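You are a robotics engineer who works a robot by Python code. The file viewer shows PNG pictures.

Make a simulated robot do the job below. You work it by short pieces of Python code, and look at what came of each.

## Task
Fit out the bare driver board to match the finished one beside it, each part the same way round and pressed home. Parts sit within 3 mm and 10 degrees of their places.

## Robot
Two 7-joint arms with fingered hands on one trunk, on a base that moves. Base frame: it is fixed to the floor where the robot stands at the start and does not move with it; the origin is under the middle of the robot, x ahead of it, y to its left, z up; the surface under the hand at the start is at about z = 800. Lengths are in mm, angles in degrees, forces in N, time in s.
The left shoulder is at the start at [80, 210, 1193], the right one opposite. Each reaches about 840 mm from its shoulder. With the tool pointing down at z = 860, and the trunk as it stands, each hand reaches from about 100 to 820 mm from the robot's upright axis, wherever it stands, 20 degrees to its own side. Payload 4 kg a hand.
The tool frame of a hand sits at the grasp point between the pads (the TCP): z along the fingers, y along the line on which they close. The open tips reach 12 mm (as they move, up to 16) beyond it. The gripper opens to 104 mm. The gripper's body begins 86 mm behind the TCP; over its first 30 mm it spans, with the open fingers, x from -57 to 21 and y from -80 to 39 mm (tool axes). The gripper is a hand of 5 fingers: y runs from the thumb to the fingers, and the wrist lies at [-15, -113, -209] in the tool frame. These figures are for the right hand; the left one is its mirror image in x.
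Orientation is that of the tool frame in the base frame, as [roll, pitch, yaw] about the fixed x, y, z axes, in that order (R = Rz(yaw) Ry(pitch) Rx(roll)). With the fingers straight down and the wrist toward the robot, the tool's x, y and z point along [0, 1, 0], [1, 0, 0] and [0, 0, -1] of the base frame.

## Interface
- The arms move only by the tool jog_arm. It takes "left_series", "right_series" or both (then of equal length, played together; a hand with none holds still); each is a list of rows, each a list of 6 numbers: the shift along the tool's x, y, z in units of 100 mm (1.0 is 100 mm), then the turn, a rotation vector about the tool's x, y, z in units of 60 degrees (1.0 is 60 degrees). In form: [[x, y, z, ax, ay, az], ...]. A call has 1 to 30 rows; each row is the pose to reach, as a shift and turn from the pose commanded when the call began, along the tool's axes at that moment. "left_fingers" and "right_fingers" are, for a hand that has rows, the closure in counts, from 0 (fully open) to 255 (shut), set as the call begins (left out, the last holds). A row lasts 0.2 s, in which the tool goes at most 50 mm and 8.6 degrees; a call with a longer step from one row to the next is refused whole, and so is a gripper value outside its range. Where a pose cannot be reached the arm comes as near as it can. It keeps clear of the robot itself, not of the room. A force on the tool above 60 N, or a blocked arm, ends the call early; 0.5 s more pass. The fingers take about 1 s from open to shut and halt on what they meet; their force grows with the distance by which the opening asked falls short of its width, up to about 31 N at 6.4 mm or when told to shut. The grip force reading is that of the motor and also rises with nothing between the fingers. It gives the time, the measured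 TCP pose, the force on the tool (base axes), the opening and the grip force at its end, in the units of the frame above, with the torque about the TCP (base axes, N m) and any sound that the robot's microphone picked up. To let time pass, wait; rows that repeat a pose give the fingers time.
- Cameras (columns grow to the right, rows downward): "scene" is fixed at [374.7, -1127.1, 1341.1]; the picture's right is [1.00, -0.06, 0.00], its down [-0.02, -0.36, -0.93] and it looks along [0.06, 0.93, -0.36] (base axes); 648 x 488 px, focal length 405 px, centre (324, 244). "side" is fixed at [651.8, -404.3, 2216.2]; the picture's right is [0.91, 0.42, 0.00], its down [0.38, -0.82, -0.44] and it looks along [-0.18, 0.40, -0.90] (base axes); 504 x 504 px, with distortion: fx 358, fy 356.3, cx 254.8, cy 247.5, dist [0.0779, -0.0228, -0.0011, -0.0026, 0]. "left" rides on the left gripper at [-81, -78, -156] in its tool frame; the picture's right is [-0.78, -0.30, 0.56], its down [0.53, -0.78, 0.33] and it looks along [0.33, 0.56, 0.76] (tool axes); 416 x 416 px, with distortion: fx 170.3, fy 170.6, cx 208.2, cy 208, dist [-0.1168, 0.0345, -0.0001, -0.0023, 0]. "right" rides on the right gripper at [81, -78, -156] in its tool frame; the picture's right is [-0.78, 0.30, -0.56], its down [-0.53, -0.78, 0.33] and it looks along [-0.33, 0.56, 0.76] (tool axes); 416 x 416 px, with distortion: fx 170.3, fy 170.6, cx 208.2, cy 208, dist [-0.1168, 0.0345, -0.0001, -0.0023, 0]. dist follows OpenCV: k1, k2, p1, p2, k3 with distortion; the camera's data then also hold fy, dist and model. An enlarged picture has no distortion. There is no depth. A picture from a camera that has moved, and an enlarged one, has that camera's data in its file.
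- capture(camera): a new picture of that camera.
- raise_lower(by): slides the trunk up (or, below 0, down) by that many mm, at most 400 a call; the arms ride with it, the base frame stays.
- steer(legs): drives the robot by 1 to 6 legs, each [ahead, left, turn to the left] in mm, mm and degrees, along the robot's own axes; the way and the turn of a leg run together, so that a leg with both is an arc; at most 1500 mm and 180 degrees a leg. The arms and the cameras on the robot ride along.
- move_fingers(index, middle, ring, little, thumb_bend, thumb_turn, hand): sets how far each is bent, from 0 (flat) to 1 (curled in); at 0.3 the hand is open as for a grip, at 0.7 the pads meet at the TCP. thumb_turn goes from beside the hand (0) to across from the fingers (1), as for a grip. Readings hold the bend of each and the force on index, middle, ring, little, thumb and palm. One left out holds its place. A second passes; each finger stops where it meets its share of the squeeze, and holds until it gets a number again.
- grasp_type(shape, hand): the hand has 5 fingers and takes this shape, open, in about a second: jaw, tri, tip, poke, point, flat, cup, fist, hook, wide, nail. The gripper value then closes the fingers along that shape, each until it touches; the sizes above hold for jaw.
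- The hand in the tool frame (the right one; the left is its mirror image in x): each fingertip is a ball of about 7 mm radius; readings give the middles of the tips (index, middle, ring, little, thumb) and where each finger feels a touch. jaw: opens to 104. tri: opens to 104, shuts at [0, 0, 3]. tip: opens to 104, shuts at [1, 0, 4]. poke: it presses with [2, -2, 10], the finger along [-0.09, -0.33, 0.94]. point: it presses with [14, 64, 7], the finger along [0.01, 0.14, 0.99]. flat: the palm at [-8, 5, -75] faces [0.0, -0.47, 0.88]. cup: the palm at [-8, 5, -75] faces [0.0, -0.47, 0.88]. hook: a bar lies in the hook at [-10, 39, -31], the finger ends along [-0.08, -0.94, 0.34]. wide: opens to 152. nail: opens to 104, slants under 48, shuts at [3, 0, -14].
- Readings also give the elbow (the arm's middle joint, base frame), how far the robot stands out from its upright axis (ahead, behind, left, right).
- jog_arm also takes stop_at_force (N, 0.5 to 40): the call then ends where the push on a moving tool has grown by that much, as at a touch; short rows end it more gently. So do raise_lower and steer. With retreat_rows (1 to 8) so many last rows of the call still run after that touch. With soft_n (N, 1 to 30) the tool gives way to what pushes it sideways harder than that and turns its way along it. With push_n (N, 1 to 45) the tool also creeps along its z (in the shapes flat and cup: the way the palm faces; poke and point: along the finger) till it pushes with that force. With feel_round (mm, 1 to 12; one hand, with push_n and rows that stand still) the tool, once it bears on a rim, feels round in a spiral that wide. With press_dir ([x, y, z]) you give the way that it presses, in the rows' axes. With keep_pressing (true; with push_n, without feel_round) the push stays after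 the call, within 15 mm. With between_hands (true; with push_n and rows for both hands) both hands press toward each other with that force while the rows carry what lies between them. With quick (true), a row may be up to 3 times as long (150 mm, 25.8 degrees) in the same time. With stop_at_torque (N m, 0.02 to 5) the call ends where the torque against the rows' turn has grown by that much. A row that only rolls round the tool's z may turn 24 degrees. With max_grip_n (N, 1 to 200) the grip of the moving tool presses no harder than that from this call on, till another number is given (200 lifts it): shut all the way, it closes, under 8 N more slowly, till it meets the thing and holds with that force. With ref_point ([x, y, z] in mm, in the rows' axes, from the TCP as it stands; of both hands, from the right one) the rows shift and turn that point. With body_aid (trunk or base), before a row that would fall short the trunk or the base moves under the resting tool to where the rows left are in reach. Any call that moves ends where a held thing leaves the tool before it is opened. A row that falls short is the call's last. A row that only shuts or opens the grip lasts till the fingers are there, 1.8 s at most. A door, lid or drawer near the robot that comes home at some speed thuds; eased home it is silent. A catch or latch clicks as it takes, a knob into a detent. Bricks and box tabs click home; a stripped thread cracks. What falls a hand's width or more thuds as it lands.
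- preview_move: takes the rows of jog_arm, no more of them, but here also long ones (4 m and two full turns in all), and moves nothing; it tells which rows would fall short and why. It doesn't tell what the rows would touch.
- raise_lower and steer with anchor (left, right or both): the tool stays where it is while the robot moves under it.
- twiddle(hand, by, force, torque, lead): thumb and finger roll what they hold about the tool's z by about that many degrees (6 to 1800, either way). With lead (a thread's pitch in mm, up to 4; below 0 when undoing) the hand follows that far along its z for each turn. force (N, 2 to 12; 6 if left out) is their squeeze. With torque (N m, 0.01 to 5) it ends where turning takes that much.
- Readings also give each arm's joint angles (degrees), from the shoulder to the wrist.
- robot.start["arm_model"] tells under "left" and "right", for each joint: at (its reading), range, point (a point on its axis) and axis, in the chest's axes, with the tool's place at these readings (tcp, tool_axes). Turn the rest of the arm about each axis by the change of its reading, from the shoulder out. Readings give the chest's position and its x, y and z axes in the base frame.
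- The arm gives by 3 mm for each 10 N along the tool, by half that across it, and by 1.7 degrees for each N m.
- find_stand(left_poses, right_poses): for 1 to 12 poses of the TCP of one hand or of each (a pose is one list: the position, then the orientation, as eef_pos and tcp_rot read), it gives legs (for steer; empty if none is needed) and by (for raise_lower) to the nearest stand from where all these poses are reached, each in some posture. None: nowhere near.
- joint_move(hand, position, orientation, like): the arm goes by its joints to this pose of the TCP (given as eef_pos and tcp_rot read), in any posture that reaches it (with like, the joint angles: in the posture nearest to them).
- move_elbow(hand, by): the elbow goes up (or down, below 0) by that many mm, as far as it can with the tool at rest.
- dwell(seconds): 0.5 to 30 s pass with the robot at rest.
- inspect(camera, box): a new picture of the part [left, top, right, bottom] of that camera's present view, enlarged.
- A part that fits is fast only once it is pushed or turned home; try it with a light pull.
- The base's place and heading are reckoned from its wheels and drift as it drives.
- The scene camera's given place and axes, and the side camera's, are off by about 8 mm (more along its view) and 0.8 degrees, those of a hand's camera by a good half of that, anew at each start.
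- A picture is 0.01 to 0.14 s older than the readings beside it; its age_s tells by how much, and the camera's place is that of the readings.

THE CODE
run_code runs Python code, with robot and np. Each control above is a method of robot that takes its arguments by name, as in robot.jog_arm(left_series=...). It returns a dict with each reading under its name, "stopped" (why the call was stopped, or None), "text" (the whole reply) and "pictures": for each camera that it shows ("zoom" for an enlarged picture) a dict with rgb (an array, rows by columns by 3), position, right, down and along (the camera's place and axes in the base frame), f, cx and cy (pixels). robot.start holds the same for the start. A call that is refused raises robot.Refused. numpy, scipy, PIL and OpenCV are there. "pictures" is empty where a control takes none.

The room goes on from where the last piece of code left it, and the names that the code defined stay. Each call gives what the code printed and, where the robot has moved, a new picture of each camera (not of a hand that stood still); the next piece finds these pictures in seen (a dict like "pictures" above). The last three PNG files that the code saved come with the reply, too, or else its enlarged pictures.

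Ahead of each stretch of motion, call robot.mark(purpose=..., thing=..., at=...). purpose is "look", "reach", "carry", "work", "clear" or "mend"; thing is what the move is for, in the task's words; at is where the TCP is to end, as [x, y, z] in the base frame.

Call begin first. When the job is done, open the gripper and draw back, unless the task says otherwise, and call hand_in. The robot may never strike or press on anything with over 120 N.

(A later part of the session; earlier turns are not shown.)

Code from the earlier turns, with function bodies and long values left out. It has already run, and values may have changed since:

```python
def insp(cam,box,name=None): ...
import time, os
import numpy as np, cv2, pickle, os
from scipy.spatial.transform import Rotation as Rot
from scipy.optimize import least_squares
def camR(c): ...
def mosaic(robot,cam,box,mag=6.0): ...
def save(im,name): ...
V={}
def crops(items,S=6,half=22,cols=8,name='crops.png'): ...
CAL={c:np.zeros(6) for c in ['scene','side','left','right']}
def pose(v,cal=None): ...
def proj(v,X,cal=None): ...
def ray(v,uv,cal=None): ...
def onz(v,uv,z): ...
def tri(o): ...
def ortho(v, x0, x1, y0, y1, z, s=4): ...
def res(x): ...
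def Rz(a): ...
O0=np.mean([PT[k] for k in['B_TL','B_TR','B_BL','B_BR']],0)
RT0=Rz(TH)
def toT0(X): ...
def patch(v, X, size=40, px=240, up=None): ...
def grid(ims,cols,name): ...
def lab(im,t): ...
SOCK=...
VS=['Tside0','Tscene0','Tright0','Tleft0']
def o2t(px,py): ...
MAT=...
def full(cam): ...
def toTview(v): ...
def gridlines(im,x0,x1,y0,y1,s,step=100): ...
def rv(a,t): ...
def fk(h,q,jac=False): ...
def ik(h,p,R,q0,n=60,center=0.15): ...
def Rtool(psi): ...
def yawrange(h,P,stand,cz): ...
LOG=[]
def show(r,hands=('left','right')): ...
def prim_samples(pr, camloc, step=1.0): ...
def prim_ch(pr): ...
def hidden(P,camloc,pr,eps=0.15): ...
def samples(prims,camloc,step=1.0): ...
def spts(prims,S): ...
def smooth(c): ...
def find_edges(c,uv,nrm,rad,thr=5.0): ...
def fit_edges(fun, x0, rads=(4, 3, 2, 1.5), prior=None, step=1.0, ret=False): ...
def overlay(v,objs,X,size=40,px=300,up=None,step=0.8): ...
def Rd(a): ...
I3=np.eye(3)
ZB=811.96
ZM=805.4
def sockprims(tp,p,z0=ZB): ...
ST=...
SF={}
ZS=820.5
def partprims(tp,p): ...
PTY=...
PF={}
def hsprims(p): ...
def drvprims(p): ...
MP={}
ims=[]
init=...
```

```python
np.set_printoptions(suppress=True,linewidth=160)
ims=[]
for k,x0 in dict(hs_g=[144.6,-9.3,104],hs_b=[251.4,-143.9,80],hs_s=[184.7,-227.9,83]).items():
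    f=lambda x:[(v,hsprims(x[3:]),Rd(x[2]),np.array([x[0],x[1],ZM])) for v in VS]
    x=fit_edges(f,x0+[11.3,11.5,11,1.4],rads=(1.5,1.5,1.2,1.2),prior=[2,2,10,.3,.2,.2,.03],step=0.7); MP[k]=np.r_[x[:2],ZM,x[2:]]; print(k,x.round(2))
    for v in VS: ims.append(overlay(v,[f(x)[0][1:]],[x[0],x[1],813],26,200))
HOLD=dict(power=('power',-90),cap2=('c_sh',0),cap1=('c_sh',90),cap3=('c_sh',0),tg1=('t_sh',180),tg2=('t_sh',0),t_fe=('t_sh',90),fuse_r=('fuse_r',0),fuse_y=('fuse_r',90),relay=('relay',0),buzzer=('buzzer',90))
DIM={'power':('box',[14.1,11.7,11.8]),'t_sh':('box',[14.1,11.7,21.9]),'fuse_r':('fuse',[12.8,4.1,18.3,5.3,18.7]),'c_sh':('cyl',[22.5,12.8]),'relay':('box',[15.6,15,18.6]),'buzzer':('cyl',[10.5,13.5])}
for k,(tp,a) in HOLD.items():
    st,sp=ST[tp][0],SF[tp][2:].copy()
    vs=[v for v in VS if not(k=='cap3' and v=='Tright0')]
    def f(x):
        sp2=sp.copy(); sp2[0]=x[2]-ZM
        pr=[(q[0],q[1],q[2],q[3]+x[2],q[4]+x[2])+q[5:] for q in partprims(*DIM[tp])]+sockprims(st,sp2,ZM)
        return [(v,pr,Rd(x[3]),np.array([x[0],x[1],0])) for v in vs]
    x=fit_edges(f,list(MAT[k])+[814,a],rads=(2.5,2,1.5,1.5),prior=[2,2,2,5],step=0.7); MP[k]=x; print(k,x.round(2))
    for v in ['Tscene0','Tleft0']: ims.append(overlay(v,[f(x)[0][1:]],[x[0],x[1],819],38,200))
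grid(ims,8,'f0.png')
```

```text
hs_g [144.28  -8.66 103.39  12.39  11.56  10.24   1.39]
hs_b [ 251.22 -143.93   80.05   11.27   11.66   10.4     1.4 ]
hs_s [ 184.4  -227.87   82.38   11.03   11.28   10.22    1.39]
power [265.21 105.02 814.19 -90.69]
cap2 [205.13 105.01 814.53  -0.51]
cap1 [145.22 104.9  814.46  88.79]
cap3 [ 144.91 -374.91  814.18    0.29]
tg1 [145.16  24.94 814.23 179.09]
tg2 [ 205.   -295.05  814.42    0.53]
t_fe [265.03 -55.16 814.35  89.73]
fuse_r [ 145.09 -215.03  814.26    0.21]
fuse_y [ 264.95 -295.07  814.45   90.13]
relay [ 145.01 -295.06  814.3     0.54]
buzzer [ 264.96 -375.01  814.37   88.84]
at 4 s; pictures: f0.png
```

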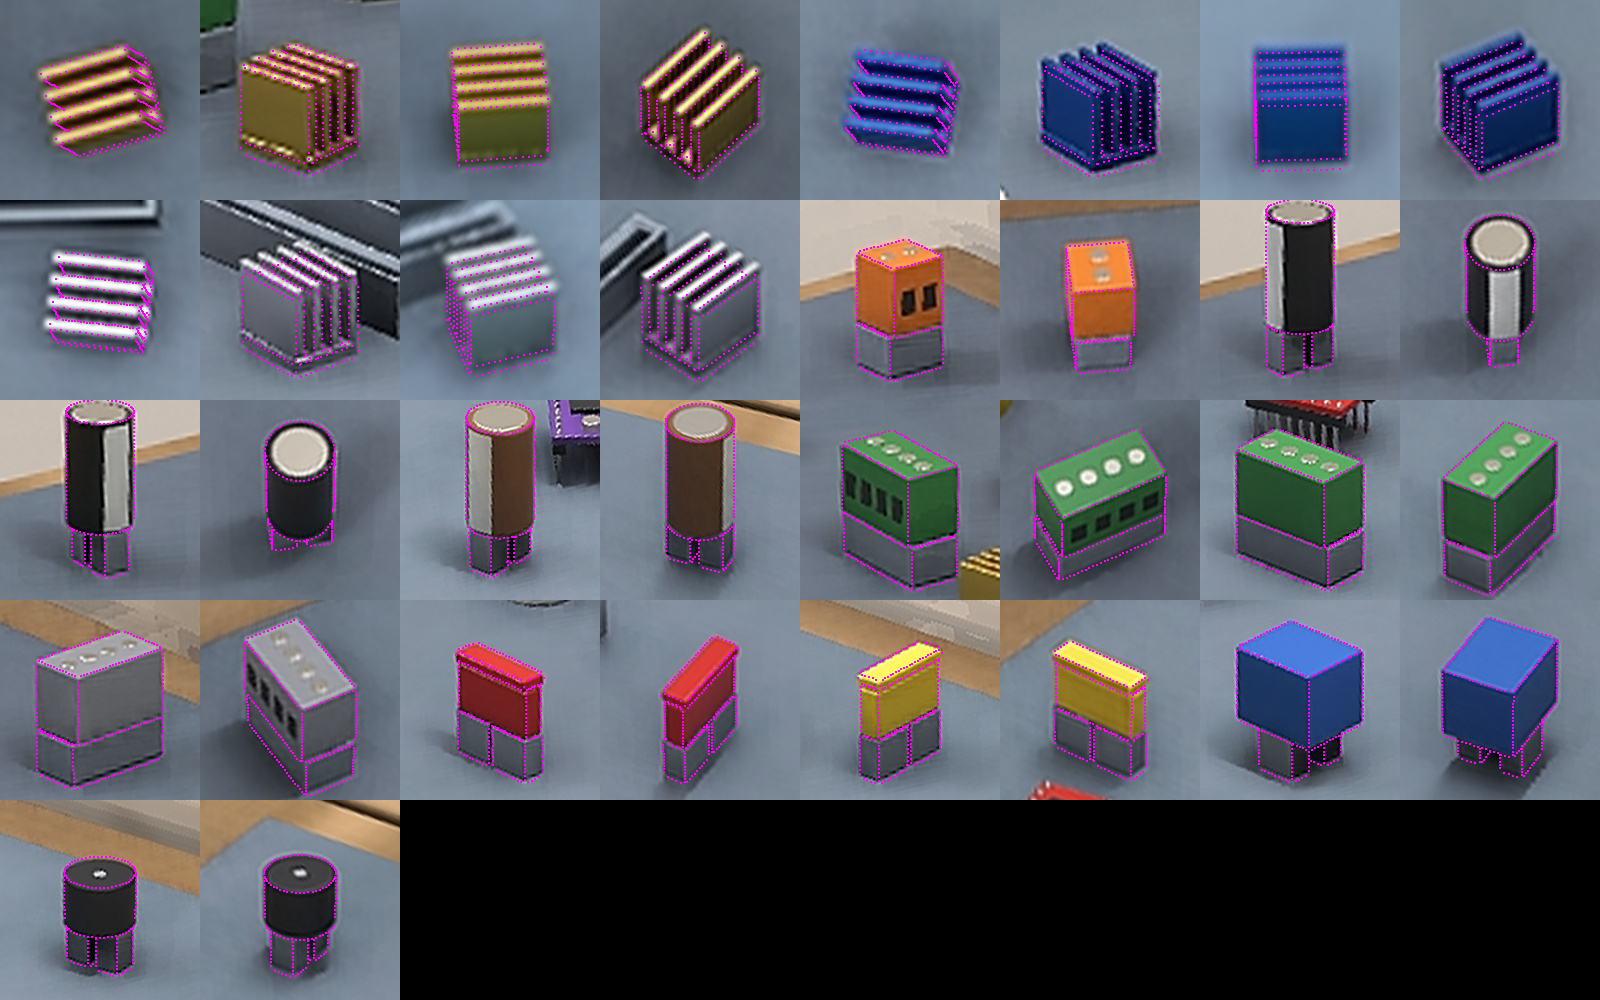

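```python
ZM=805.9; ZH=814.3
lib5=r'''
def shiftz(prims,dz):
    return [(q[0],q[1],q[2],q[3]+dz,q[4]+dz)+tuple(q[5:]) if q[0] in('box','cyl') else (q[0],q[1],q[2],q[3]+dz)+tuple(q[4:]) for q in prims]
def world():
    W=[([('box',0,0,ZB-1.5,ZB,175.8,229.7)],I3,np.array([0,w,0.]),'edge') for w in(0,-270)]
    W.append(([('rect',0,0,805.5,189.4,559.1)],I3,np.array([205,-135,0.]),'edge'))
    for k in SOCK:
        for w in(0,-270): W.append((SOCKP[k] if w==0 or k[0]!='k' else SOCKP[k][:1],I3,np.array([SOCK[k][0],SOCK[k][1]+w,0.]),'sock'))
    for k,(pr,a,xy) in HOLDERS.items(): W.append((pr,Rd(a),np.array([xy[0],xy[1],0.]),'hold'))
    for k,P in PART.items():
        W.append((P['prims'],I3,P['goal']+[0,-270,0],'sample'))
        if P['state']!='held': W.append((P['prims'],P['R'],P['t'],k))
    return W
def world_samples(campos,step=1.5,skip=()):
    W=[o for o in world() if o[3] not in skip]; Ps=[]; Ts=[]; ids=[]
    for i,(prims,R,t,nm) in enumerate(W):
        S=samples(prims,R.T@(campos-t),step*(1.5 if nm=='edge' else 1)); P=spts(prims,S)@R.T+t; Ps.append(P); Ts.append(np.vstack([s[1] for s in S])@R.T); ids.append(np.full(len(P),i))
    P=np.vstack(Ps); Tg=np.vstack(Ts); ids=np.concatenate(ids); ok=np.ones(len(P),bool)
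    for i,(prims,R,t,nm) in enumerate(W):
        if nm=='edge': continue
        sel=np.where((ids!=i)&(np.hypot(P[:,0]-t[0],P[:,1]-t[1])<90))[0]
        if len(sel)==0: continue
        Pl=(P[sel]-t)@R; cl=R.T@(campos-t)
        for pr in prims: ok[sel[hidden(Pl,cl,pr)]]=False
    return P[ok],Tg[ok],ids[ok]
def mkview(c,p,R):
    d={k:v for k,v in c.items() if k not in('adj',)}; d.update(position=np.array(p),right=R[:,0],down=R[:,1],along=R[:,2],cam='none'); return d
def shrink(c,s):
    if s==1: return c
    H,W=c['rgb'].shape[:2]; H2,W2=H//s,W//s
    d={k:v for k,v in c.items() if k!='sm'}; d['rgb']=cv2.resize(c['rgb'][:H2*s,:W2*s],(W2,H2),interpolation=cv2.INTER_AREA); d['f']=c['f']/s; d['cx']=c['cx']/s; d['cy']=c['cy']/s
    if 'mask' in c: d['mask']=cv2.resize(c['mask'][:H2*s,:W2*s],(W2,H2),interpolation=cv2.INTER_NEAREST)
    return d
def localize(c,sched=((3,4),(3,3),(2,2.5),(1,3),(1,2),(1,1.5)),prior=(3,1.0),skip=(),verbose=True):
    p0,R0=pose(c); P,Tg,ids=world_samples(p0,skip=skip); q=(P-p0)@R0; m=q[:,2]>40; P,Tg=P[m],Tg[m]
    x=np.zeros(6); lv={}
    def ps(x): return p0+x[:3],Rot.from_rotvec(np.radians(x[3:])).as_matrix()@R0
    for s,rad in sched:
        if s not in lv: lv[s]=shrink(c,s); smooth(lv[s])
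        cc=mkview(lv[s],*ps(x)); uv=proj(cc,P); H,W=cc['rgb'].shape[:2]; m=(uv[:,0]>0)&(uv[:,0]<W)&(uv[:,1]>0)&(uv[:,1]<H); Pm=P[m]; uv=uv[m]
        d=proj(cc,Pm+Tg[m]*0.1)-uv; d/=np.linalg.norm(d,axis=1)[:,None]+1e-9; n=np.stack([-d[:,1],d[:,0]],1)
        off,ok,st=find_edges(cc,uv,n,rad); Pm,q,n,w=Pm[ok],(uv+off[:,None]*n)[ok],n[ok],np.sqrt(np.minimum(st[ok]/20,1))
        def res(x):
            p,R=ps(x); z=(Pm-p)@R; u=z[:,:2]/z[:,2:]*cc['f']+[cc['cx'],cc['cy']]
            r=((u-q)*n).sum(1)*w; fs=max(0.5,rad/4); r=np.sign(r)*fs*np.sqrt(np.log1p((r/fs)**2))
            return np.r_[r,x[:3]/prior[0],x[3:]/prior[1]]
        sol=least_squares(res,x,max_nfev=20); x=sol.x
    out=mkview(lv.get(1,c),*ps(x)); out['rms']=np.sqrt(np.mean(sol.fun**2)); out['n']=len(Pm); out['inl']=np.mean(np.abs(sol.fun)<0.45); out['dx']=x
    if verbose: print('loc d',x.round(2),'n',len(Pm),'rms %.2f inl %.2f'%(out['rms'],out['inl']))
    return out
def drawworld(c,name=None,extra=()):
    im=c['rgb'].copy(); p,R=pose(c); P,Tg,ids=world_samples(p,1.0); P=P[((P-p)@R)[:,2]>30]; uv=proj(c,P).astype(int); H,W=im.shape[:2]
    m=(uv[:,0]>=0)&(uv[:,0]<W)&(uv[:,1]>=0)&(uv[:,1]<H); im[uv[m,1],uv[m,0]]=(255,0,255)
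    if name: save(im,name)
    return im
'''
open('/workdir/lib5.py','w').write(lib5); exec(lib5)
SD=dict(power=('one',[8.5,10.4,12.7]),term=('one',[8.5,10.4,22.9]),fuse=('twow',[8.5,4.8,8.8,4.83]),cap=('twou',[8.5,4.9,5.2,3.43]),relay=('twou',[8.5,4.75,8.75,4.5]),drv=('twou',[8.6,4.72,22.6,6.5]),proc=('twou',[8.6,4.8,40.3,7.55]),pot=('pot',[8.2,11.8,11.8,5.9,16]))
stype=dict(power='power',t_sh='term',t_el='term',t_fe='term',fuse_y='fuse',fuse_r='fuse',c_sh='cap',c_el='cap',c_fe='cap',relay='relay',d_sh='drv',d_el='drv',d_fe='drv',buzzer='cap',proc='proc',k_y='pot',k_w='pot')
SOCKP={k:sockprims(*SD[stype[k]]) for k in SOCK}
def hp(tp): return sockprims(*SD[tp],z0=ZH-8.5)
HOLDERS=dict(power=(hp('power'),90,(265,105)),cap2=(hp('cap'),0,(205,105)),cap1=(hp('cap'),90,(145,105)),cap3=(hp('cap'),0,(145,-375)),tg1=(hp('term'),0,(145,25)),tg2=(hp('term'),0,(205,-295)),t_fe=(hp('term'),90,(265,-55)),
 fuse_r=(hp('fuse'),0,(145,-215)),fuse_y=(hp('fuse'),90,(265,-295)),relay=(hp('relay'),0,(145,-295)),buzzer=(hp('cap'),90,(265,-375)),e1=(hp('drv'),0,(145,-55)),e2=(hp('drv'),90,(205,-55)),e3=(hp('drv'),0,(265,-215)),e4=(hp('proc'),0,(205,-215)))
DRV=drvprims([4.5,16,21.9,-2,8,7.8,0.9]); HS=hsprims([11,11.6,10.4,1.4]); KN=partprims('knob',[15.4,15.6,10.7,15.2]); PROC=partprims('proc',[4.5,17.8,43.7,18.6,8.5,7.7,8.6,-3,8])
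def mk(prims,t,a,sock,gz=ZS,dw=0): return dict(prims=prims,t=np.array(t,float),R=Rd(a),a=a,sock=sock,goal=np.array([SOCK[sock][0],SOCK[sock][1]+dw,gz],float),state='mat')
pp=lambda k:partprims(*DIM[k])
PART=dict(power=mk(pp('power'),[265,105,ZH],-90,'power'),cap2=mk(pp('c_sh'),[205,105,ZH],0,'c_el'),cap1=mk(pp('c_sh'),[145,105,ZH],90,'c_sh'),cap3=mk(pp('c_sh'),[145,-375,ZH],0,'c_fe'),
 tg1=mk(pp('t_sh'),[145,25,ZH],180,'t_sh'),tg2=mk(pp('t_sh'),[205,-295,ZH],0,'t_el'),t_fe=mk(pp('t_sh'),[265,-55,ZH],90,'t_fe'),fuse_r=mk(pp('fuse_r'),[145,-215,ZH],0,'fuse_r'),fuse_y=mk(pp('fuse_r'),[265,-295,ZH],90,'fuse_y'),
 relay=mk(pp('relay'),[145,-295,ZH],0,'relay'),buzzer=mk(pp('buzzer'),[265,-375,ZH],90,'buzzer'),
 d_w=mk(DRV,[192.45,-101.73,812.8],37.5,'d_fe'),d_r=mk(DRV,[248.08,-260.74,812.8],12.7,'d_el'),d_p=mk(DRV,[186.77,-363.13,812.8],131.9,'d_sh'),proc=mk(PROC,[231.07,36.9,812.6],177.8,'proc'),
 hs_g=mk(HS,[144.3,-8.7,ZM],103.4,'d_sh',825.9,-2),hs_b=mk(HS,[251.2,-143.9,ZM],80,'d_fe',825.9,-2),hs_s=mk(HS,[184.4,-227.9,ZM],82.4,'d_el',825.9,-2),
 k_y=mk(KN,[186.67,31.69,ZM],0,'k_y',820.4),k_w=mk(KN,[203.14,-164.97,ZM],0,'k_w',820.4))
for v in['right1','left1','side1']: V['T'+v]=toTview(v)
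t0=time.time(); L={}
for v in['Tside0','Tscene0','Tright0','Tleft0','Tright1','Tleft1','Tside1']:
    print(v,end=' '); L[v]=localize(V[v])
print(time.time()-t0)
drawworld(L['Tleft1'],'a.png'); drawworld(L['Tright1'],'b.png')
```

```text
Tside0 loc d [-1.94 -1.73 -0.26  0.06 -0.08  0.01] n 7862 rms 0.37 inl 0.74
Tscene0 loc d [-0.42 -0.3  -0.23  0.   -0.03  0.  ] n 7934 rms 0.35 inl 0.78
Tright0 loc d [ 0.09 -0.34  0.14  0.06  0.02  0.  ] n 7407 rms 0.38 inl 0.73
Tleft0 loc d [ 0.7   0.26 -0.03 -0.04  0.1   0.  ] n 5925 rms 0.33 inl 0.84
Tright1 loc d [-1.72 -0.08 -0.25  0.03 -0.02  0.11] n 7784 rms 0.38 inl 0.73
Tleft1 loc d [ 0.48  1.13 -0.81 -0.14  0.04 -0.09] n 6637 rms 0.35 inl 0.79
Tside1 loc d [-1.05 -2.04 -0.26  0.08 -0.04  0.01] n 7884 rms 0.37 inl 0.75
3.19311261177063
at 4 s; pictures: a.png, b.png
```

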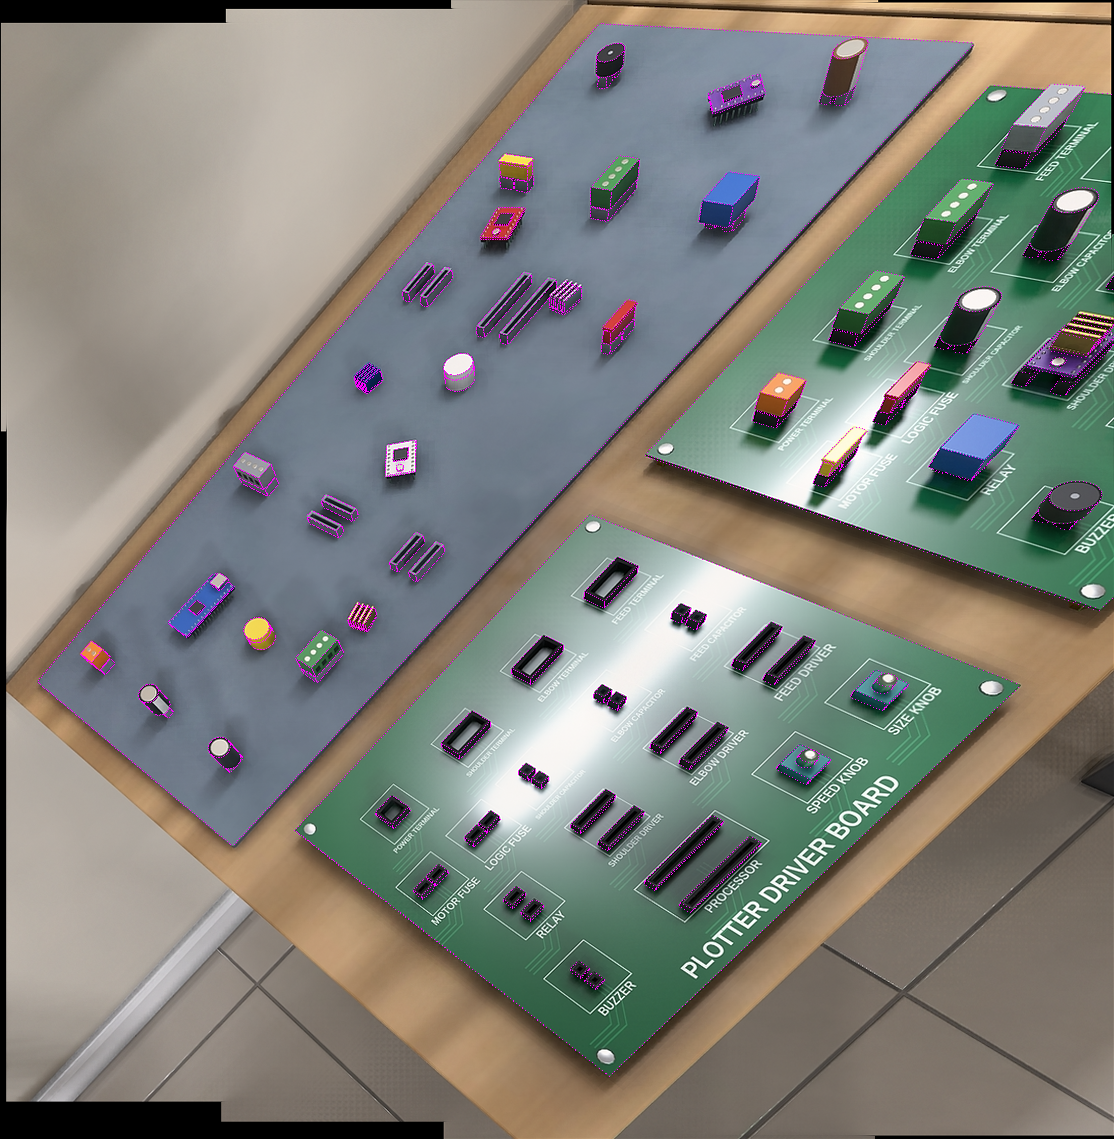

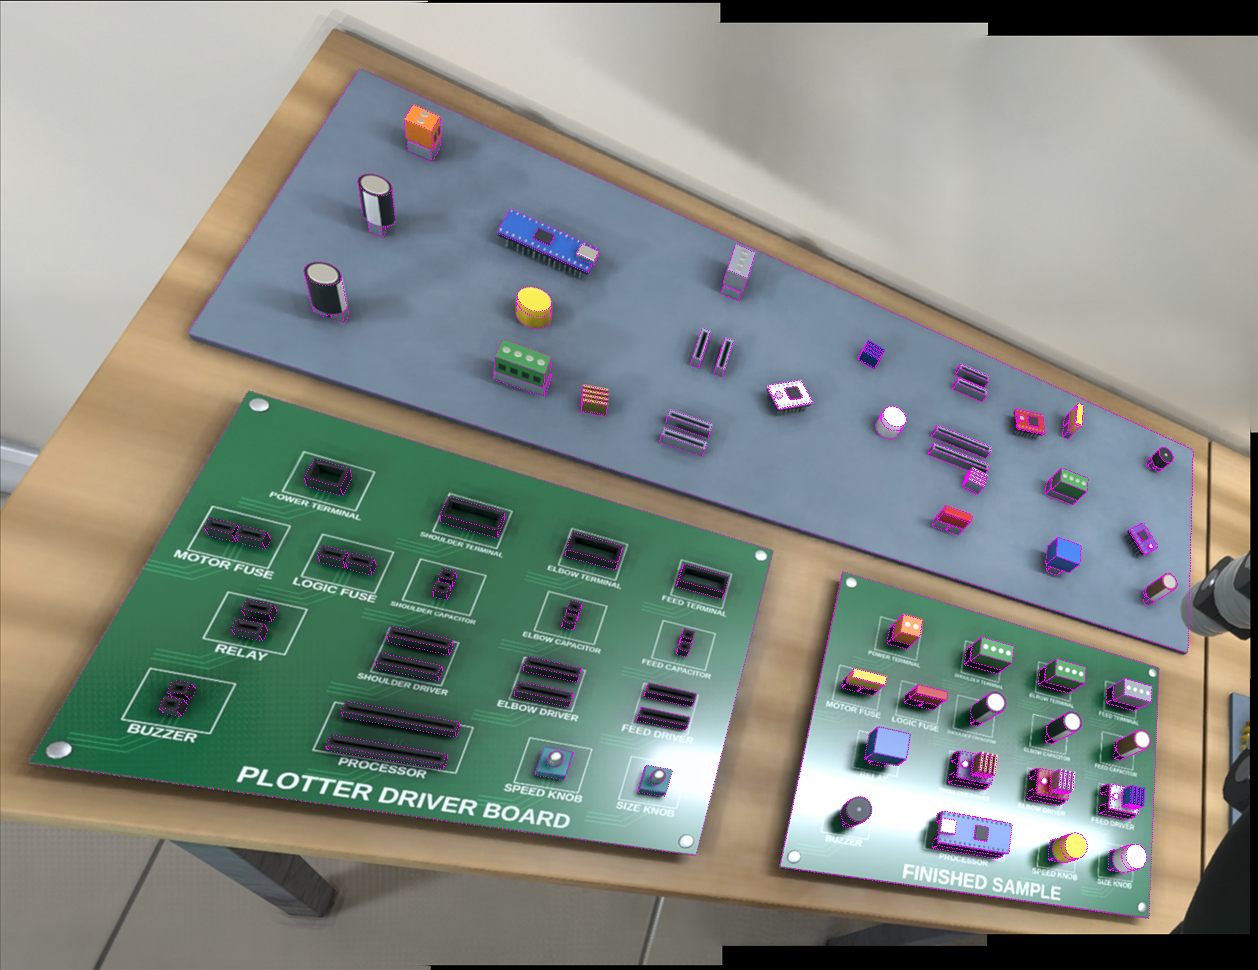

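```python
def Rrpy(e): return Rot.from_euler('xyz',e,degrees=True).as_matrix()
def meas(r,h): return np.array(r[h+'_eef_pos'],float),Rrpy(r[h+'_tcp_rot'])
def row(p0,R0,p,R): return list(R0.T@(p-p0)/100)+list(np.degrees(Rot.from_matrix(R0.T@R).as_rotvec())/60)
def pv(h,seq,stand,r):
    p0,R0=meas(r,h); rows=[]
    for (u,w,z,psi) in seq: rows.append([float(a) for a in row(p0,R0,np.array([u-stand[0],w-stand[1],z]),Rtool(psi))])
    o=robot.preview_move(**{h+'_series':rows}); return o['text']
stand=(-290,-110); r=LOG[-1]
tests=dict(d_p=('right',[(100,-250,950,20),(187,-363,870,42),(187,-363,822,42),(187,-363,880,42),(80,-170,880,-24),(-18,20,880,-90),(-18,20,830,-90)]),
 buz=('right',[(100,-250,950,20),(265,-375,870,5),(265,-375,826,5),(265,-375,880,5),(-56,85,880,95),(-56,85,830,95)]),
 fy=('right',[(100,-250,950,20),(265,-295,870,90),(265,-295,826,90),(265,-295,880,90),(18,93,880,0),(18,93,830,0)]),
 tfe=('right',[(100,-250,950,20),(265,-55,870,90),(265,-55,826,90),(265,-55,880,90),(55,-84,880,0),(55,-84,830,0)]),
 relay=('right',[(100,-250,950,20),(145,-295,826,0),(-18,75,880,0),(-18,75,830,0),(-18,-84,880,0),(-18,-84,828,0),(-56,-88,830,45)]),
 proc=('left',[(100,150,950,-40),(231,37,870,-92),(231,37,822,-92),(231,37,880,-92),(90,25,880,0),(-56,15,880,90),(-56,15,830,90)]),
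 tg1=('left',[(100,150,950,-40),(145,25,870,-90),(145,25,826,-90),(145,25,880,-90),(100,25,880,0),(55,20,880,90),(55,20,830,90)]),
 power=('left',[(100,150,950,-40),(265,105,870,-90),(265,105,826,-90),(265,105,880,-90),(55,75,880,0),(55,75,830,0)]))
for k,(h,seq) in tests.items(): print(k,'::',pv(h,seq,stand,r))
for v in['TsideF','TsceneF','TrightF']: save(V[v],v+'.png')
```

```text
d_p :: right hand would fall short: row 6, 7 (row 6: the arm would meet the other arm; short by 121.0 mm and 37.0 degrees; another posture of the arm reaches the last pose; with body_aid the robot looks for a place from which the rows are in reach)
right fingertips at the last pose, as now bent (base frame): [[273.0, 74.0, 829.0], [263.0, 135.0, 878.0], [247.0, 139.0, 886.0], [236.0, 141.0, 893.0], [272.0, 192.0, 829.0]]
buz :: every row is in reach
right fingertips at the last pose, as now bent (base frame): [[228.0, 254.0, 829.0], [243.0, 194.0, 878.0], [260.0, 192.0, 886.0], [271.0, 191.0, 893.0], [239.0, 137.0, 829.0]]
fy :: right hand would fall short: row 5 (row 5: the arm would meet the other arm; short by 72.0 mm and 14.0 degrees; another posture of the arm reaches the last pose; with body_aid the robot looks for a place from which the rows are in reach)
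right fingertips at the last pose, as now bent (base frame): [[366.0, 205.0, 829.0], [305.0, 196.0, 878.0], [301.0, 180.0, 886.0], [299.0, 169.0, 893.0], [248.0, 205.0, 829.0]]
tfe :: every row is in reach
right fingertips at the last pose, as now bent (base frame): [[403.0, 28.0, 829.0], [342.0, 18.0, 878.0], [338.0, 2.0, 886.0], [336.0, -9.0, 893.0], [285.0, 28.0, 829.0]]
relay :: every row is in reach
right fingertips at the last pose, as now bent (base frame): [[274.0, 65.0, 829.0], [238.0, 15.0, 878.0], [247.0, 1.0, 886.0], [253.0, -8.0, 893.0], [191.0, -19.0, 829.0]]
proc :: every row is in reach
left fingertips at the last pose, as now bent (base frame): [[235.0, 184.0, 829.0], [225.0, 123.0, 878.0], [209.0, 119.0, 886.0], [198.0, 118.0, 893.0], [234.0, 66.0, 829.0]]
tg1 :: every row is in reach
left fingertips at the last pose, as now bent (base frame): [[346.0, 189.0, 829.0], [336.0, 128.0, 878.0], [320.0, 124.0, 886.0], [309.0, 123.0, 893.0], [345.0, 71.0, 829.0]]
power :: every row is in reach
left fingertips at the last pose, as now bent (base frame): [[403.0, 185.0, 829.0], [342.0, 195.0, 878.0], [338.0, 211.0, 886.0], [337.0, 222.0, 893.0], [285.0, 186.0, 829.0]]
at 4 s; pictures: scene, side, TsideF.png, TsceneF.png, TrightF.png
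```

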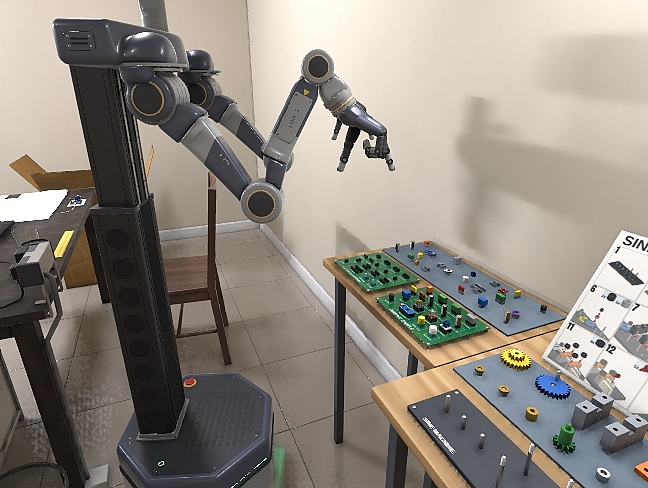

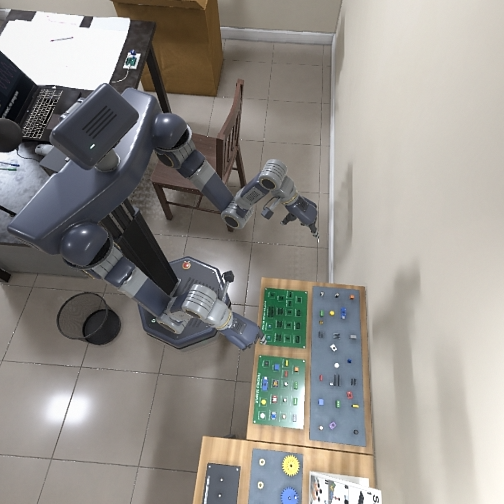

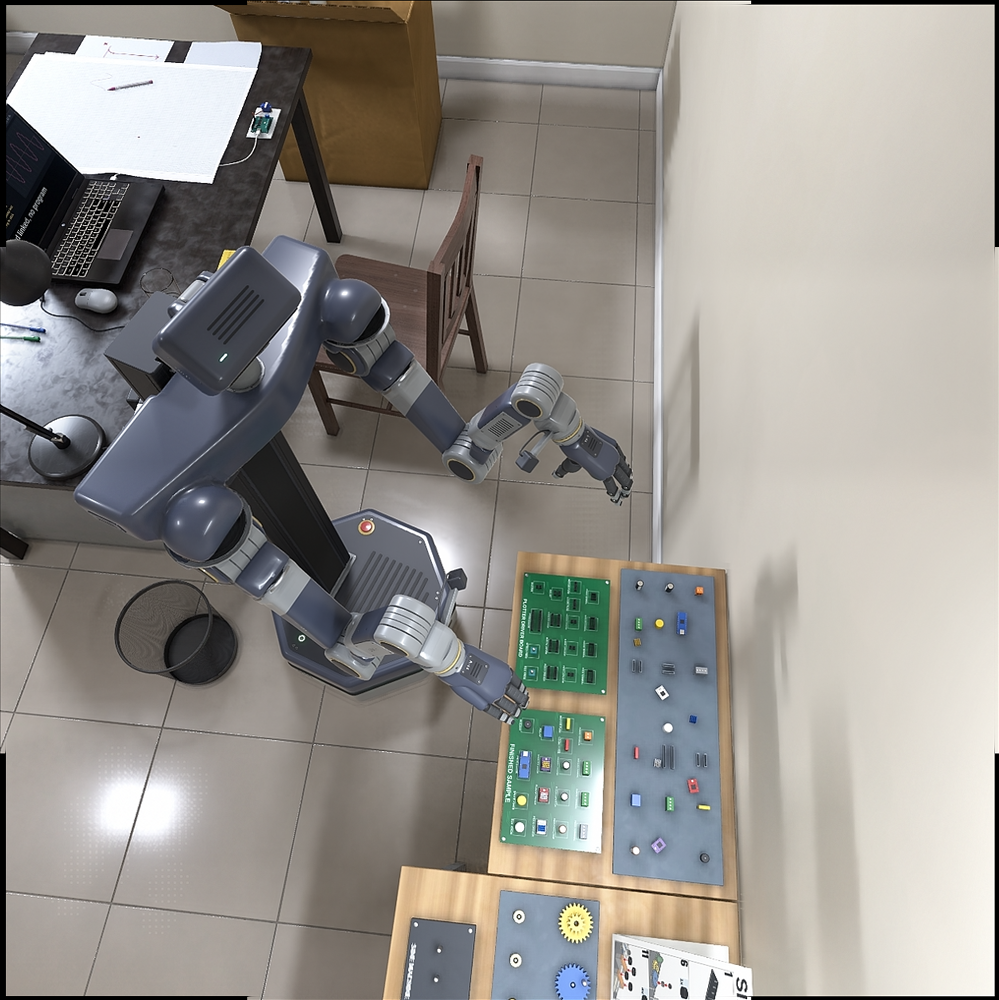

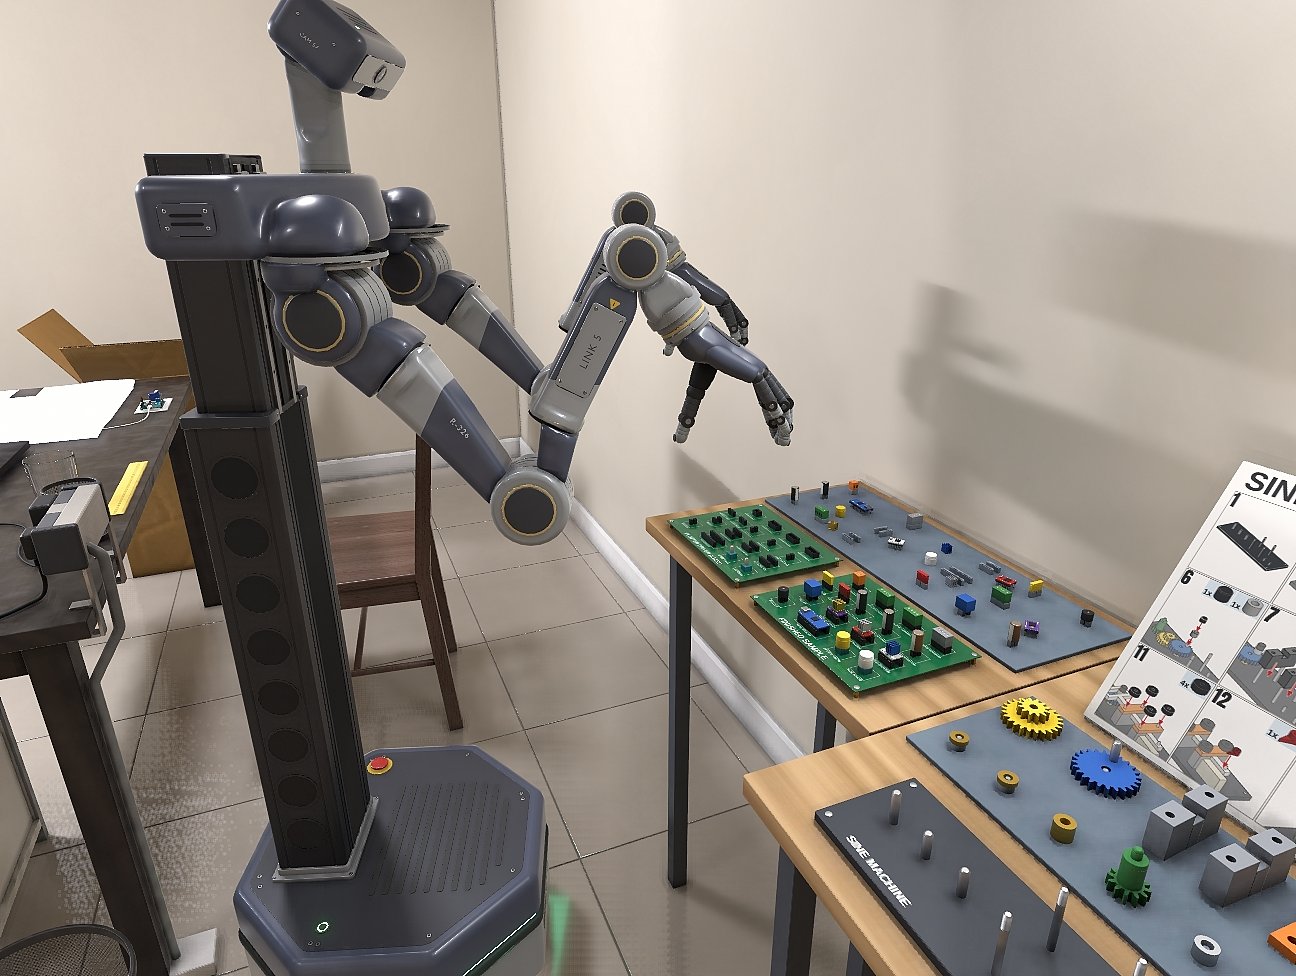

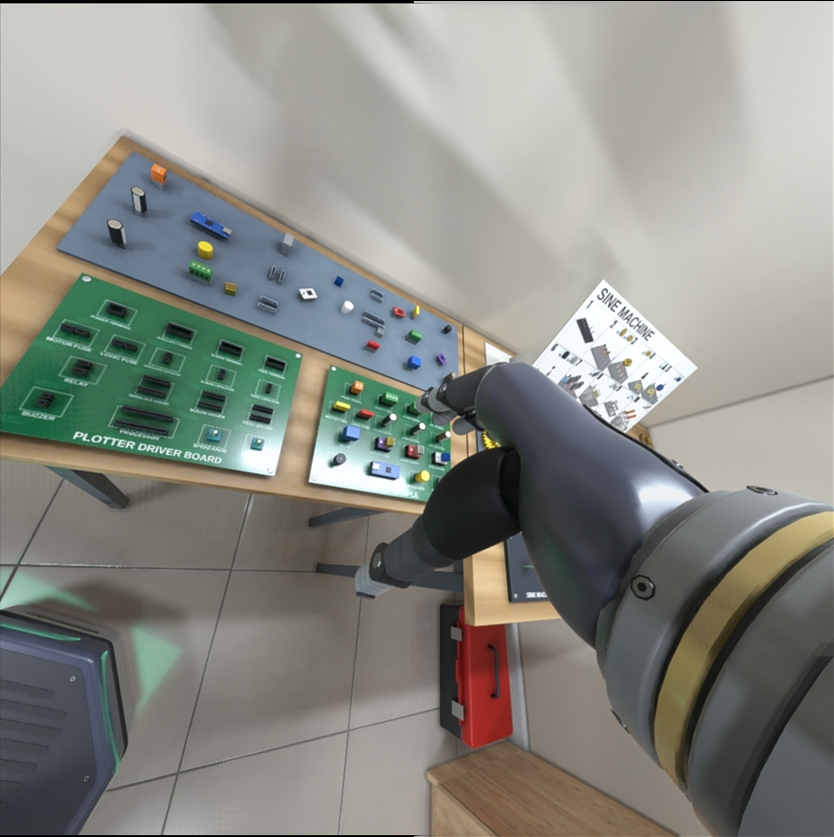

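```python
print('sheet TL',tri({'TsceneF':(1244,462),'TrightF':(603,281)}).round(0),'TR?',)
print('sheet BL',onz('TsceneF',(1085,718),803).round(0), onz('TsideF',(613,936),803).round(0))
print('baseboard bottom',onz('TsideF',(652,540),0).round(0),onz('TsideF',(655,120),0).round(0),onz('TsceneF',(740,745),0).round(0))
print('baseboard top/wall',tri({'TsceneF':(521,437),'TsideF':(663,69)}).round(0))
print('table corners',onz('TsideF',(519,552),800).round(0),onz('TsideF',(725,570),800).round(0),onz('TsideF',(402,867),800).round(0))
print('legs',onz('TsceneF',(672,888),0).round(0),onz('TsceneF',(686,885),0).round(0),onz('TrightF',(127,508),0).round(0),onz('TrightF',(309,527),0).round(0),onz('TrightF',(311,516),0).round(0),onz('TrightF',(316,574),0).round(0),onz('TrightF',(318,563),0).round(0))
print('chair legs',onz('TsideF',(482,372),0).round(0),onz('TsideF',(333,433),0).round(0),onz('TsceneF',(456,728),0).round(0),'bin',onz('TsideF',(200,648),0).round(0), 'toolbox',onz('TrightF',(440,605),0).round(0),onz('TrightF',(440,728),0).round(0))
def pv2(seqs,stand,r):
    a={}; n=max(len(s) for s in seqs.values())
    for h,seq in seqs.items():
        p0,R0=meas(r,h); seq=list(seq)+[seq[-1]]*(n-len(seq))
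        a[h+'_series']=[[float(a) for a in row(p0,R0,np.array([u-stand[0],w-stand[1],z]),Rtool(psi))] for (u,w,z,psi) in seq]
    return robot.preview_move(**a)['text'].split('\n')[0]
for park in[(20,330,900,0),(20,330,900,-45),(0,380,900,20)]:
  for k in['d_p','fy','buz']: print(park,k,'::',pv2({'right':tests[k][1],'left':[park]},stand,r))
```

```text
sheet TL [ 261. -504. 1064.] TR?
sheet BL [ 113. -506.  803.] [ 114. -507.  803.]
baseboard bottom [312. 552.   0.] [ 309. 2604.    0.] [268. 458.   0.]
baseboard top/wall [ 324. 2811.  102.]
table corners [-103.  163.  800.] [324. 163. 800.] [-254. -440.  800.]
legs [-66. 130.   0.] [-37. 126.   0.] [-61. 120.   0.] [ -67. -398.    0.] [ -28. -398.    0.] [-219. -451.    0.] [-184. -452.    0.]
chair legs [-319. 1165.    0.] [-818.  857.    0.] [-372.  802.    0.] bin [-1075.    61.     0.] toolbox [ -329. -1008.     0.] [ -723. -1008.     0.]
(20, 330, 900, 0) d_p :: every row is in reach
(20, 330, 900, 0) fy :: every row is in reach
(20, 330, 900, 0) buz :: every row is in reach
(20, 330, 900, -45) d_p :: every row is in reach
(20, 330, 900, -45) fy :: right hand would fall short: row 6 (row 6: the arm would meet the other arm; short by 33.0 mm and 0.0 degrees; another posture of the arm reaches the last pose; with body_aid the robot looks for a place from which the rows are in reach)
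(20, 330, 900, -45) buz :: every row is in reach
(0, 380, 900, 20) d_p :: every row is in reach
(0, 380, 900, 20) fy :: every row is in reach
(0, 380, 900, 20) buz :: every row is in reach
at 4 s; pictures: scene, side
```

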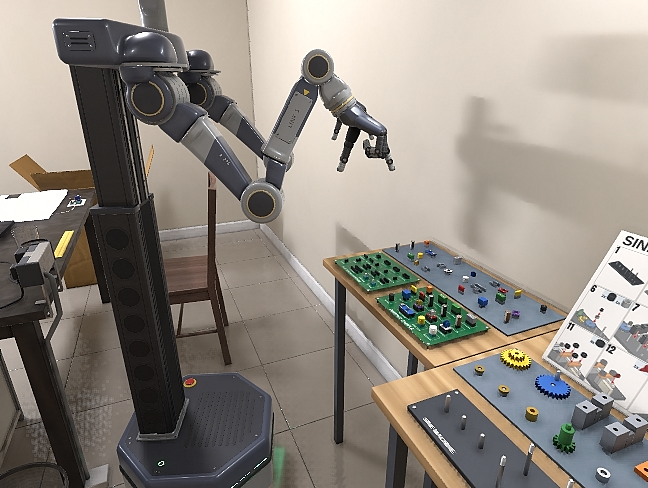

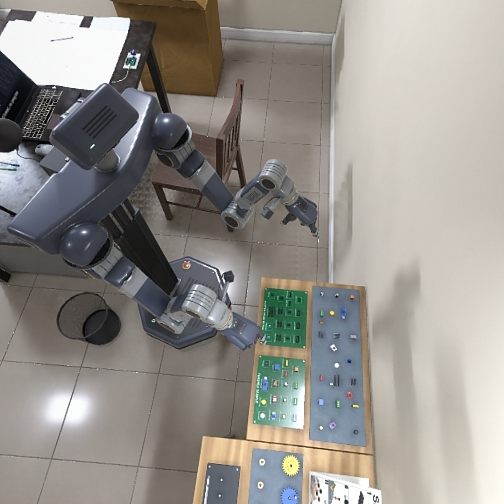

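```python
lib6=r'''
from scipy.spatial.transform import Slerp
def fl(a): return [round(float(x),5) for x in a]
def timed(wps,blend=15,vmax=44,wmax=8.0,acc=14,wacc=3.5,nmin=2):
    # wps: list of (p,R), the first being the start; corners are rounded, speed eases in and out
    P=[np.array(w[0],float) for w in wps]; Rs=Rot.from_matrix([w[1] for w in wps])
    seg=[max(np.linalg.norm(P[i+1]-P[i]),np.degrees((Rs[i].inv()*Rs[i+1]).magnitude())*vmax/wmax,1e-3) for i in range(len(P)-1)]
    s=np.r_[0,np.cumsum(seg)]; Lt=s[-1]; sl=Slerp(s,Rs); P=np.array(P)
    def at(t):
        d=np.min(np.abs(s[1:-1]-t)) if len(s)>2 else 1e9; hw=min(blend,t,Lt-t)
        ts=np.clip(t+np.linspace(-hw,hw,9),0,Lt) if d<hw else np.array([t])
        return np.array([np.interp(ts,s,P[:,i]).mean() for i in range(3)]),sl(ts).mean().as_matrix()
    for n in range(nmin,200):
        v=np.minimum(vmax,acc*np.minimum(np.arange(n)+0.7,n-np.arange(n)-0.4))
        if v.sum()>=Lt: break
    t=np.cumsum(v)/v.sum()*Lt; t[-1]=Lt
    return [at(min(x,Lt)) for x in t]
def rows_of(p0,R0,poses): return [fl(row(p0,R0,p,R)) for p,R in poses]
def counts(width): return int(np.clip(round(255*(1-width/104.)),0,255))
def T2B(p): return TB['R']@np.asarray(p,float)+TB['t']
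def B2T(p): return TB['R'].T@(np.asarray(p,float)-TB['t'])
def measT(r,h):
    p,R=meas(r,h); return B2T(p),TB['R'].T@R
def mark(purpose,thing,p): robot.mark(purpose=purpose,thing=thing,at=[round(float(x),1) for x in T2B(p)])
def ypr(R):
    psi=np.degrees(np.arctan2(R[1,1],R[0,1])); e=np.degrees(Rot.from_matrix(Rtool(psi).T@R).as_rotvec()); return np.array([psi,e[0],e[1]])
'''
open('/workdir/lib6.py','w').write(lib6); exec(lib6)
TB=dict(R=RT0.copy(),t=O0.copy())
stand=(-295,-115)
for park in[(60,380,900,-60),(100,360,900,-60),(80,340,900,-70),(120,330,900,-70),(40,400,880,-60)]:
  print(park,[pv2({'right':tests[k][1],'left':[park]},stand,r)[:110] for k in['d_p','fy','buz']])
```

```text
(60, 380, 900, -60) ['every row is in reach', 'every row is in reach', 'every row is in reach']
(100, 360, 900, -60) ['every row is in reach', 'every row is in reach', 'every row is in reach']
(80, 340, 900, -70) ['every row is in reach', 'every row is in reach', 'every row is in reach']
(120, 330, 900, -70) ['right hand would fall short: row 7 (row 7: the arm would meet the other arm; short by 12.0 mm and 0.0 degrees;', 'every row is in reach', 'every row is in reach']
(40, 400, 880, -60) ['every row is in reach', 'every row is in reach', 'every row is in reach']
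at 4 s; pictures: scene, side
```

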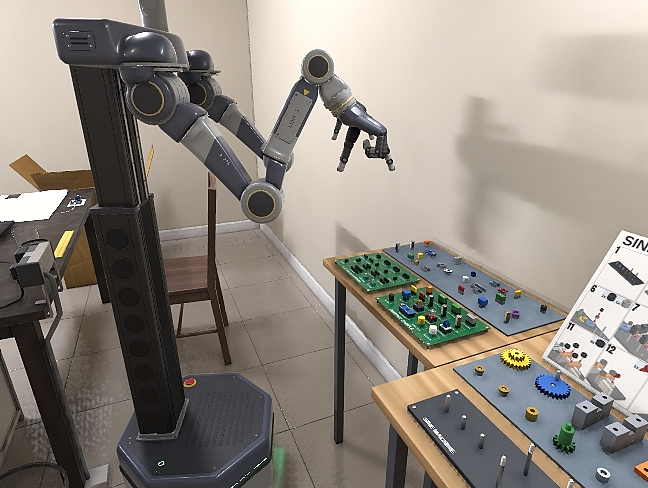

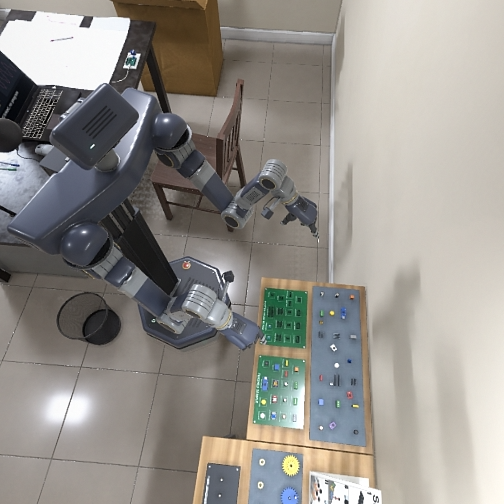

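```python
r=LOG[-1]
def both(tg,starts,fing={}):
    ps={h:timed([starts[h]]+tg[h]) for h in tg}; n=max(len(v) for v in ps.values())
    ps={h:timed([starts[h]]+tg[h],nmin=n) for h in tg}
    a={h+'_series':rows_of(*starts[h],ps[h]) for h in tg}
    a.update({h+'_fingers':c for h,c in fing.items()}); return a
a=both({'left':[(np.array([365,475,880.]),Rtool(-65))],'right':[(np.array([500,-180,930.]),Rtool(0))]},{h:meas(r,h) for h in('left','right')},{'right':counts(24),'left':counts(56)})
print(len(a['left_series']),robot.preview_move(left_series=a['left_series'],right_series=a['right_series'])['text'].split('\n')[0])
mark('reach','green terminal',[205,-295,930])
r=robot.jog_arm(**a); LOG.append(r); show(r); print(r['stands out'])
```

```text
14 every row is in reach
t 7.8 stopped None
left pos [366.3, 477.6, 878.3] rot [179.9, -0.2, 24.9] F [-0.2, 0.3, -0.4] T [0.01, -0.01, -0.01] w 55.5 gf 0.1
   tips [[-0.6, 34.8, 3.4], [8.2, -3.1, -48.1], [25.4, -6.9, -54.5], [36.3, -8.7, -61.8], [0.7, -35.7, 2.6]] ff [0.0, 0.0, 0.0, 0.1, 0.1, 0.0] bend [0.48, 0.93, 0.95, 0.96, 0.49, 1.0]
   q [48.8, 34.8, 13.8, 58.6, 24.3, -112.6, -118.5] elbow [187.6, 323.6, 1056.0] chest [1.6, 0.9, 1312.1]
right pos [498.7, -178.9, 931.4] rot [-179.9, 0.0, 90.1] F [-1.0, 0.1, 0.3] T [0.01, -0.02, 0.05] w 25.1 gf 0.1
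   tips [[0.5, 19.3, 4.3], [-8.5, -3.1, -47.6], [-25.6, -6.9, -55.1], [-35.6, -8.0, -62.6], [0.0, -19.9, 3.0]] ff [0.1, 0.2, 0.0, 0.0, 0.1, 0.0] bend [0.61, 0.93, 0.95, 0.96, 0.6, 1.0]
   q [4.5, 10.0, -8.2, 101.3, -1.0, -74.2, 4.1] elbow [113.6, -214.4, 1013.5] chest [1.6, 0.9, 1312.1]
[544.0, 270.0, 646.0, 278.0]
at 8 s; pictures: scene, right, left, side
```

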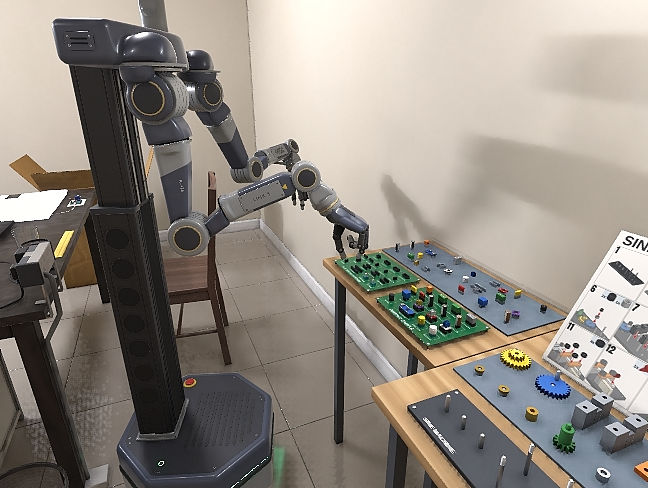

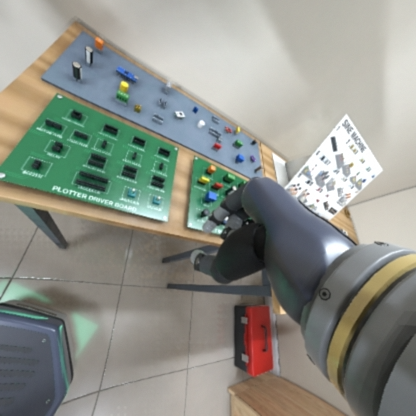

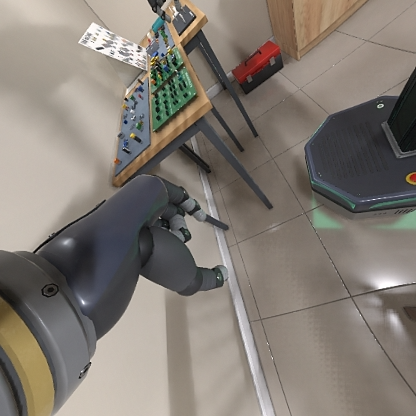

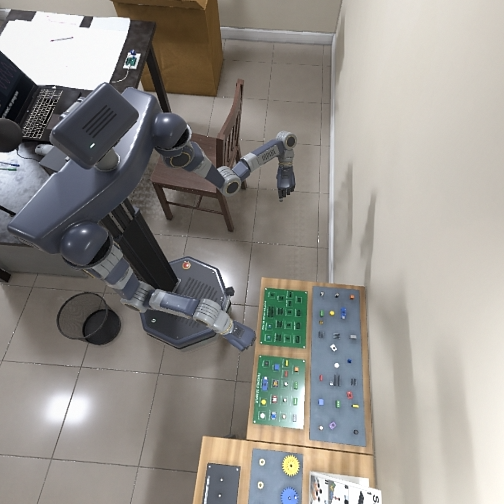

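```python
lib7=r'''
FIX={'scene':pose(L['Tscene0']),'side':pose(L['Tside1'])}
def hand_uv(h,X):
    # native pixel of table points in a hand camera (from the believed pose)
    p,R=campose(h,*BEL[h]); q=(np.atleast_2d(X)-p)@R; x=q[:,:2]/q[:,2:]; r2=(x**2).sum(1,keepdims=True)
    return x*(1-0.1168*r2+0.0345*r2**2)*170.4+208
def campose(h,p,R): return p+R@HE[h][0],R@HE[h][1]
def tcppose(h,pc,Rc):
    R=Rc@HE[h][1].T; return pc-R@HE[h][0],R
def fixview(cam,X,half=30):
    p,R=FIX[cam]; q=(np.asarray(X,float)-p)@R; x=q[:2]/q[2]
    if cam=='scene': uv=x*405.4+[324,244]; hw=(54,40.5)
    else: r2=x@x; uv=x*(1+0.0779*r2-0.0228*r2*r2)*357+[254.8,247.5]; hw=(42,42)
    c=mosaic(robot,cam,[uv[0]-hw[0],uv[1]-hw[1],uv[0]+hw[0],uv[1]+hw[1]]); return mkview(c,p,R)
'''
exec(lib7); open('/workdir/lib7.py','w').write(lib7)
HE={}; HE0={}
for h in('left','right'):
    acc=[]
    for v in(h+'0',h+'1'):
        p,R=meas(V[v]['r'],h); acc.append((R.T@(V[v]['position']-p),R.T@camR(V[v])))
    print(h,acc[0][0].round(2),acc[1][0].round(2))
    t=np.mean([a[0] for a in acc],0); Rn=Rot.from_matrix([a[1] for a in acc]).mean().as_matrix(); HE0[h]=(t,Rn)
    d=CAL[h]; HE[h]=(t+Rn@d[:3],Rn@Rot.from_rotvec(np.radians(d[3:])).as_matrix())
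BEL={h:measT(LOG[-1],h) for h in('left','right')}
c=mosaic(robot,'right',[20,60,290,300]); cR=mkview(c,*campose('right',*BEL['right'])); save(cR,'a.png')
c=mosaic(robot,'left',[105,20,240,300]); cL=mkview(c,*campose('left',*BEL['left']))
s1=fixview('scene',BEL['right'][0]); s2=fixview('side',BEL['right'][0])
grid([patch(v,BEL['right'][0],90,500) for v in(s1,s2,cR)],3,'b.png'); save(cL,'c.png')
```

```text
left [ -80.1   -78.77 -155.26] [ -80.6   -77.65 -156.73]
right [  80.44  -78.53 -155.46] [  82.43  -76.13 -155.37]
at 8 s; pictures: a.png, b.png, c.png
```

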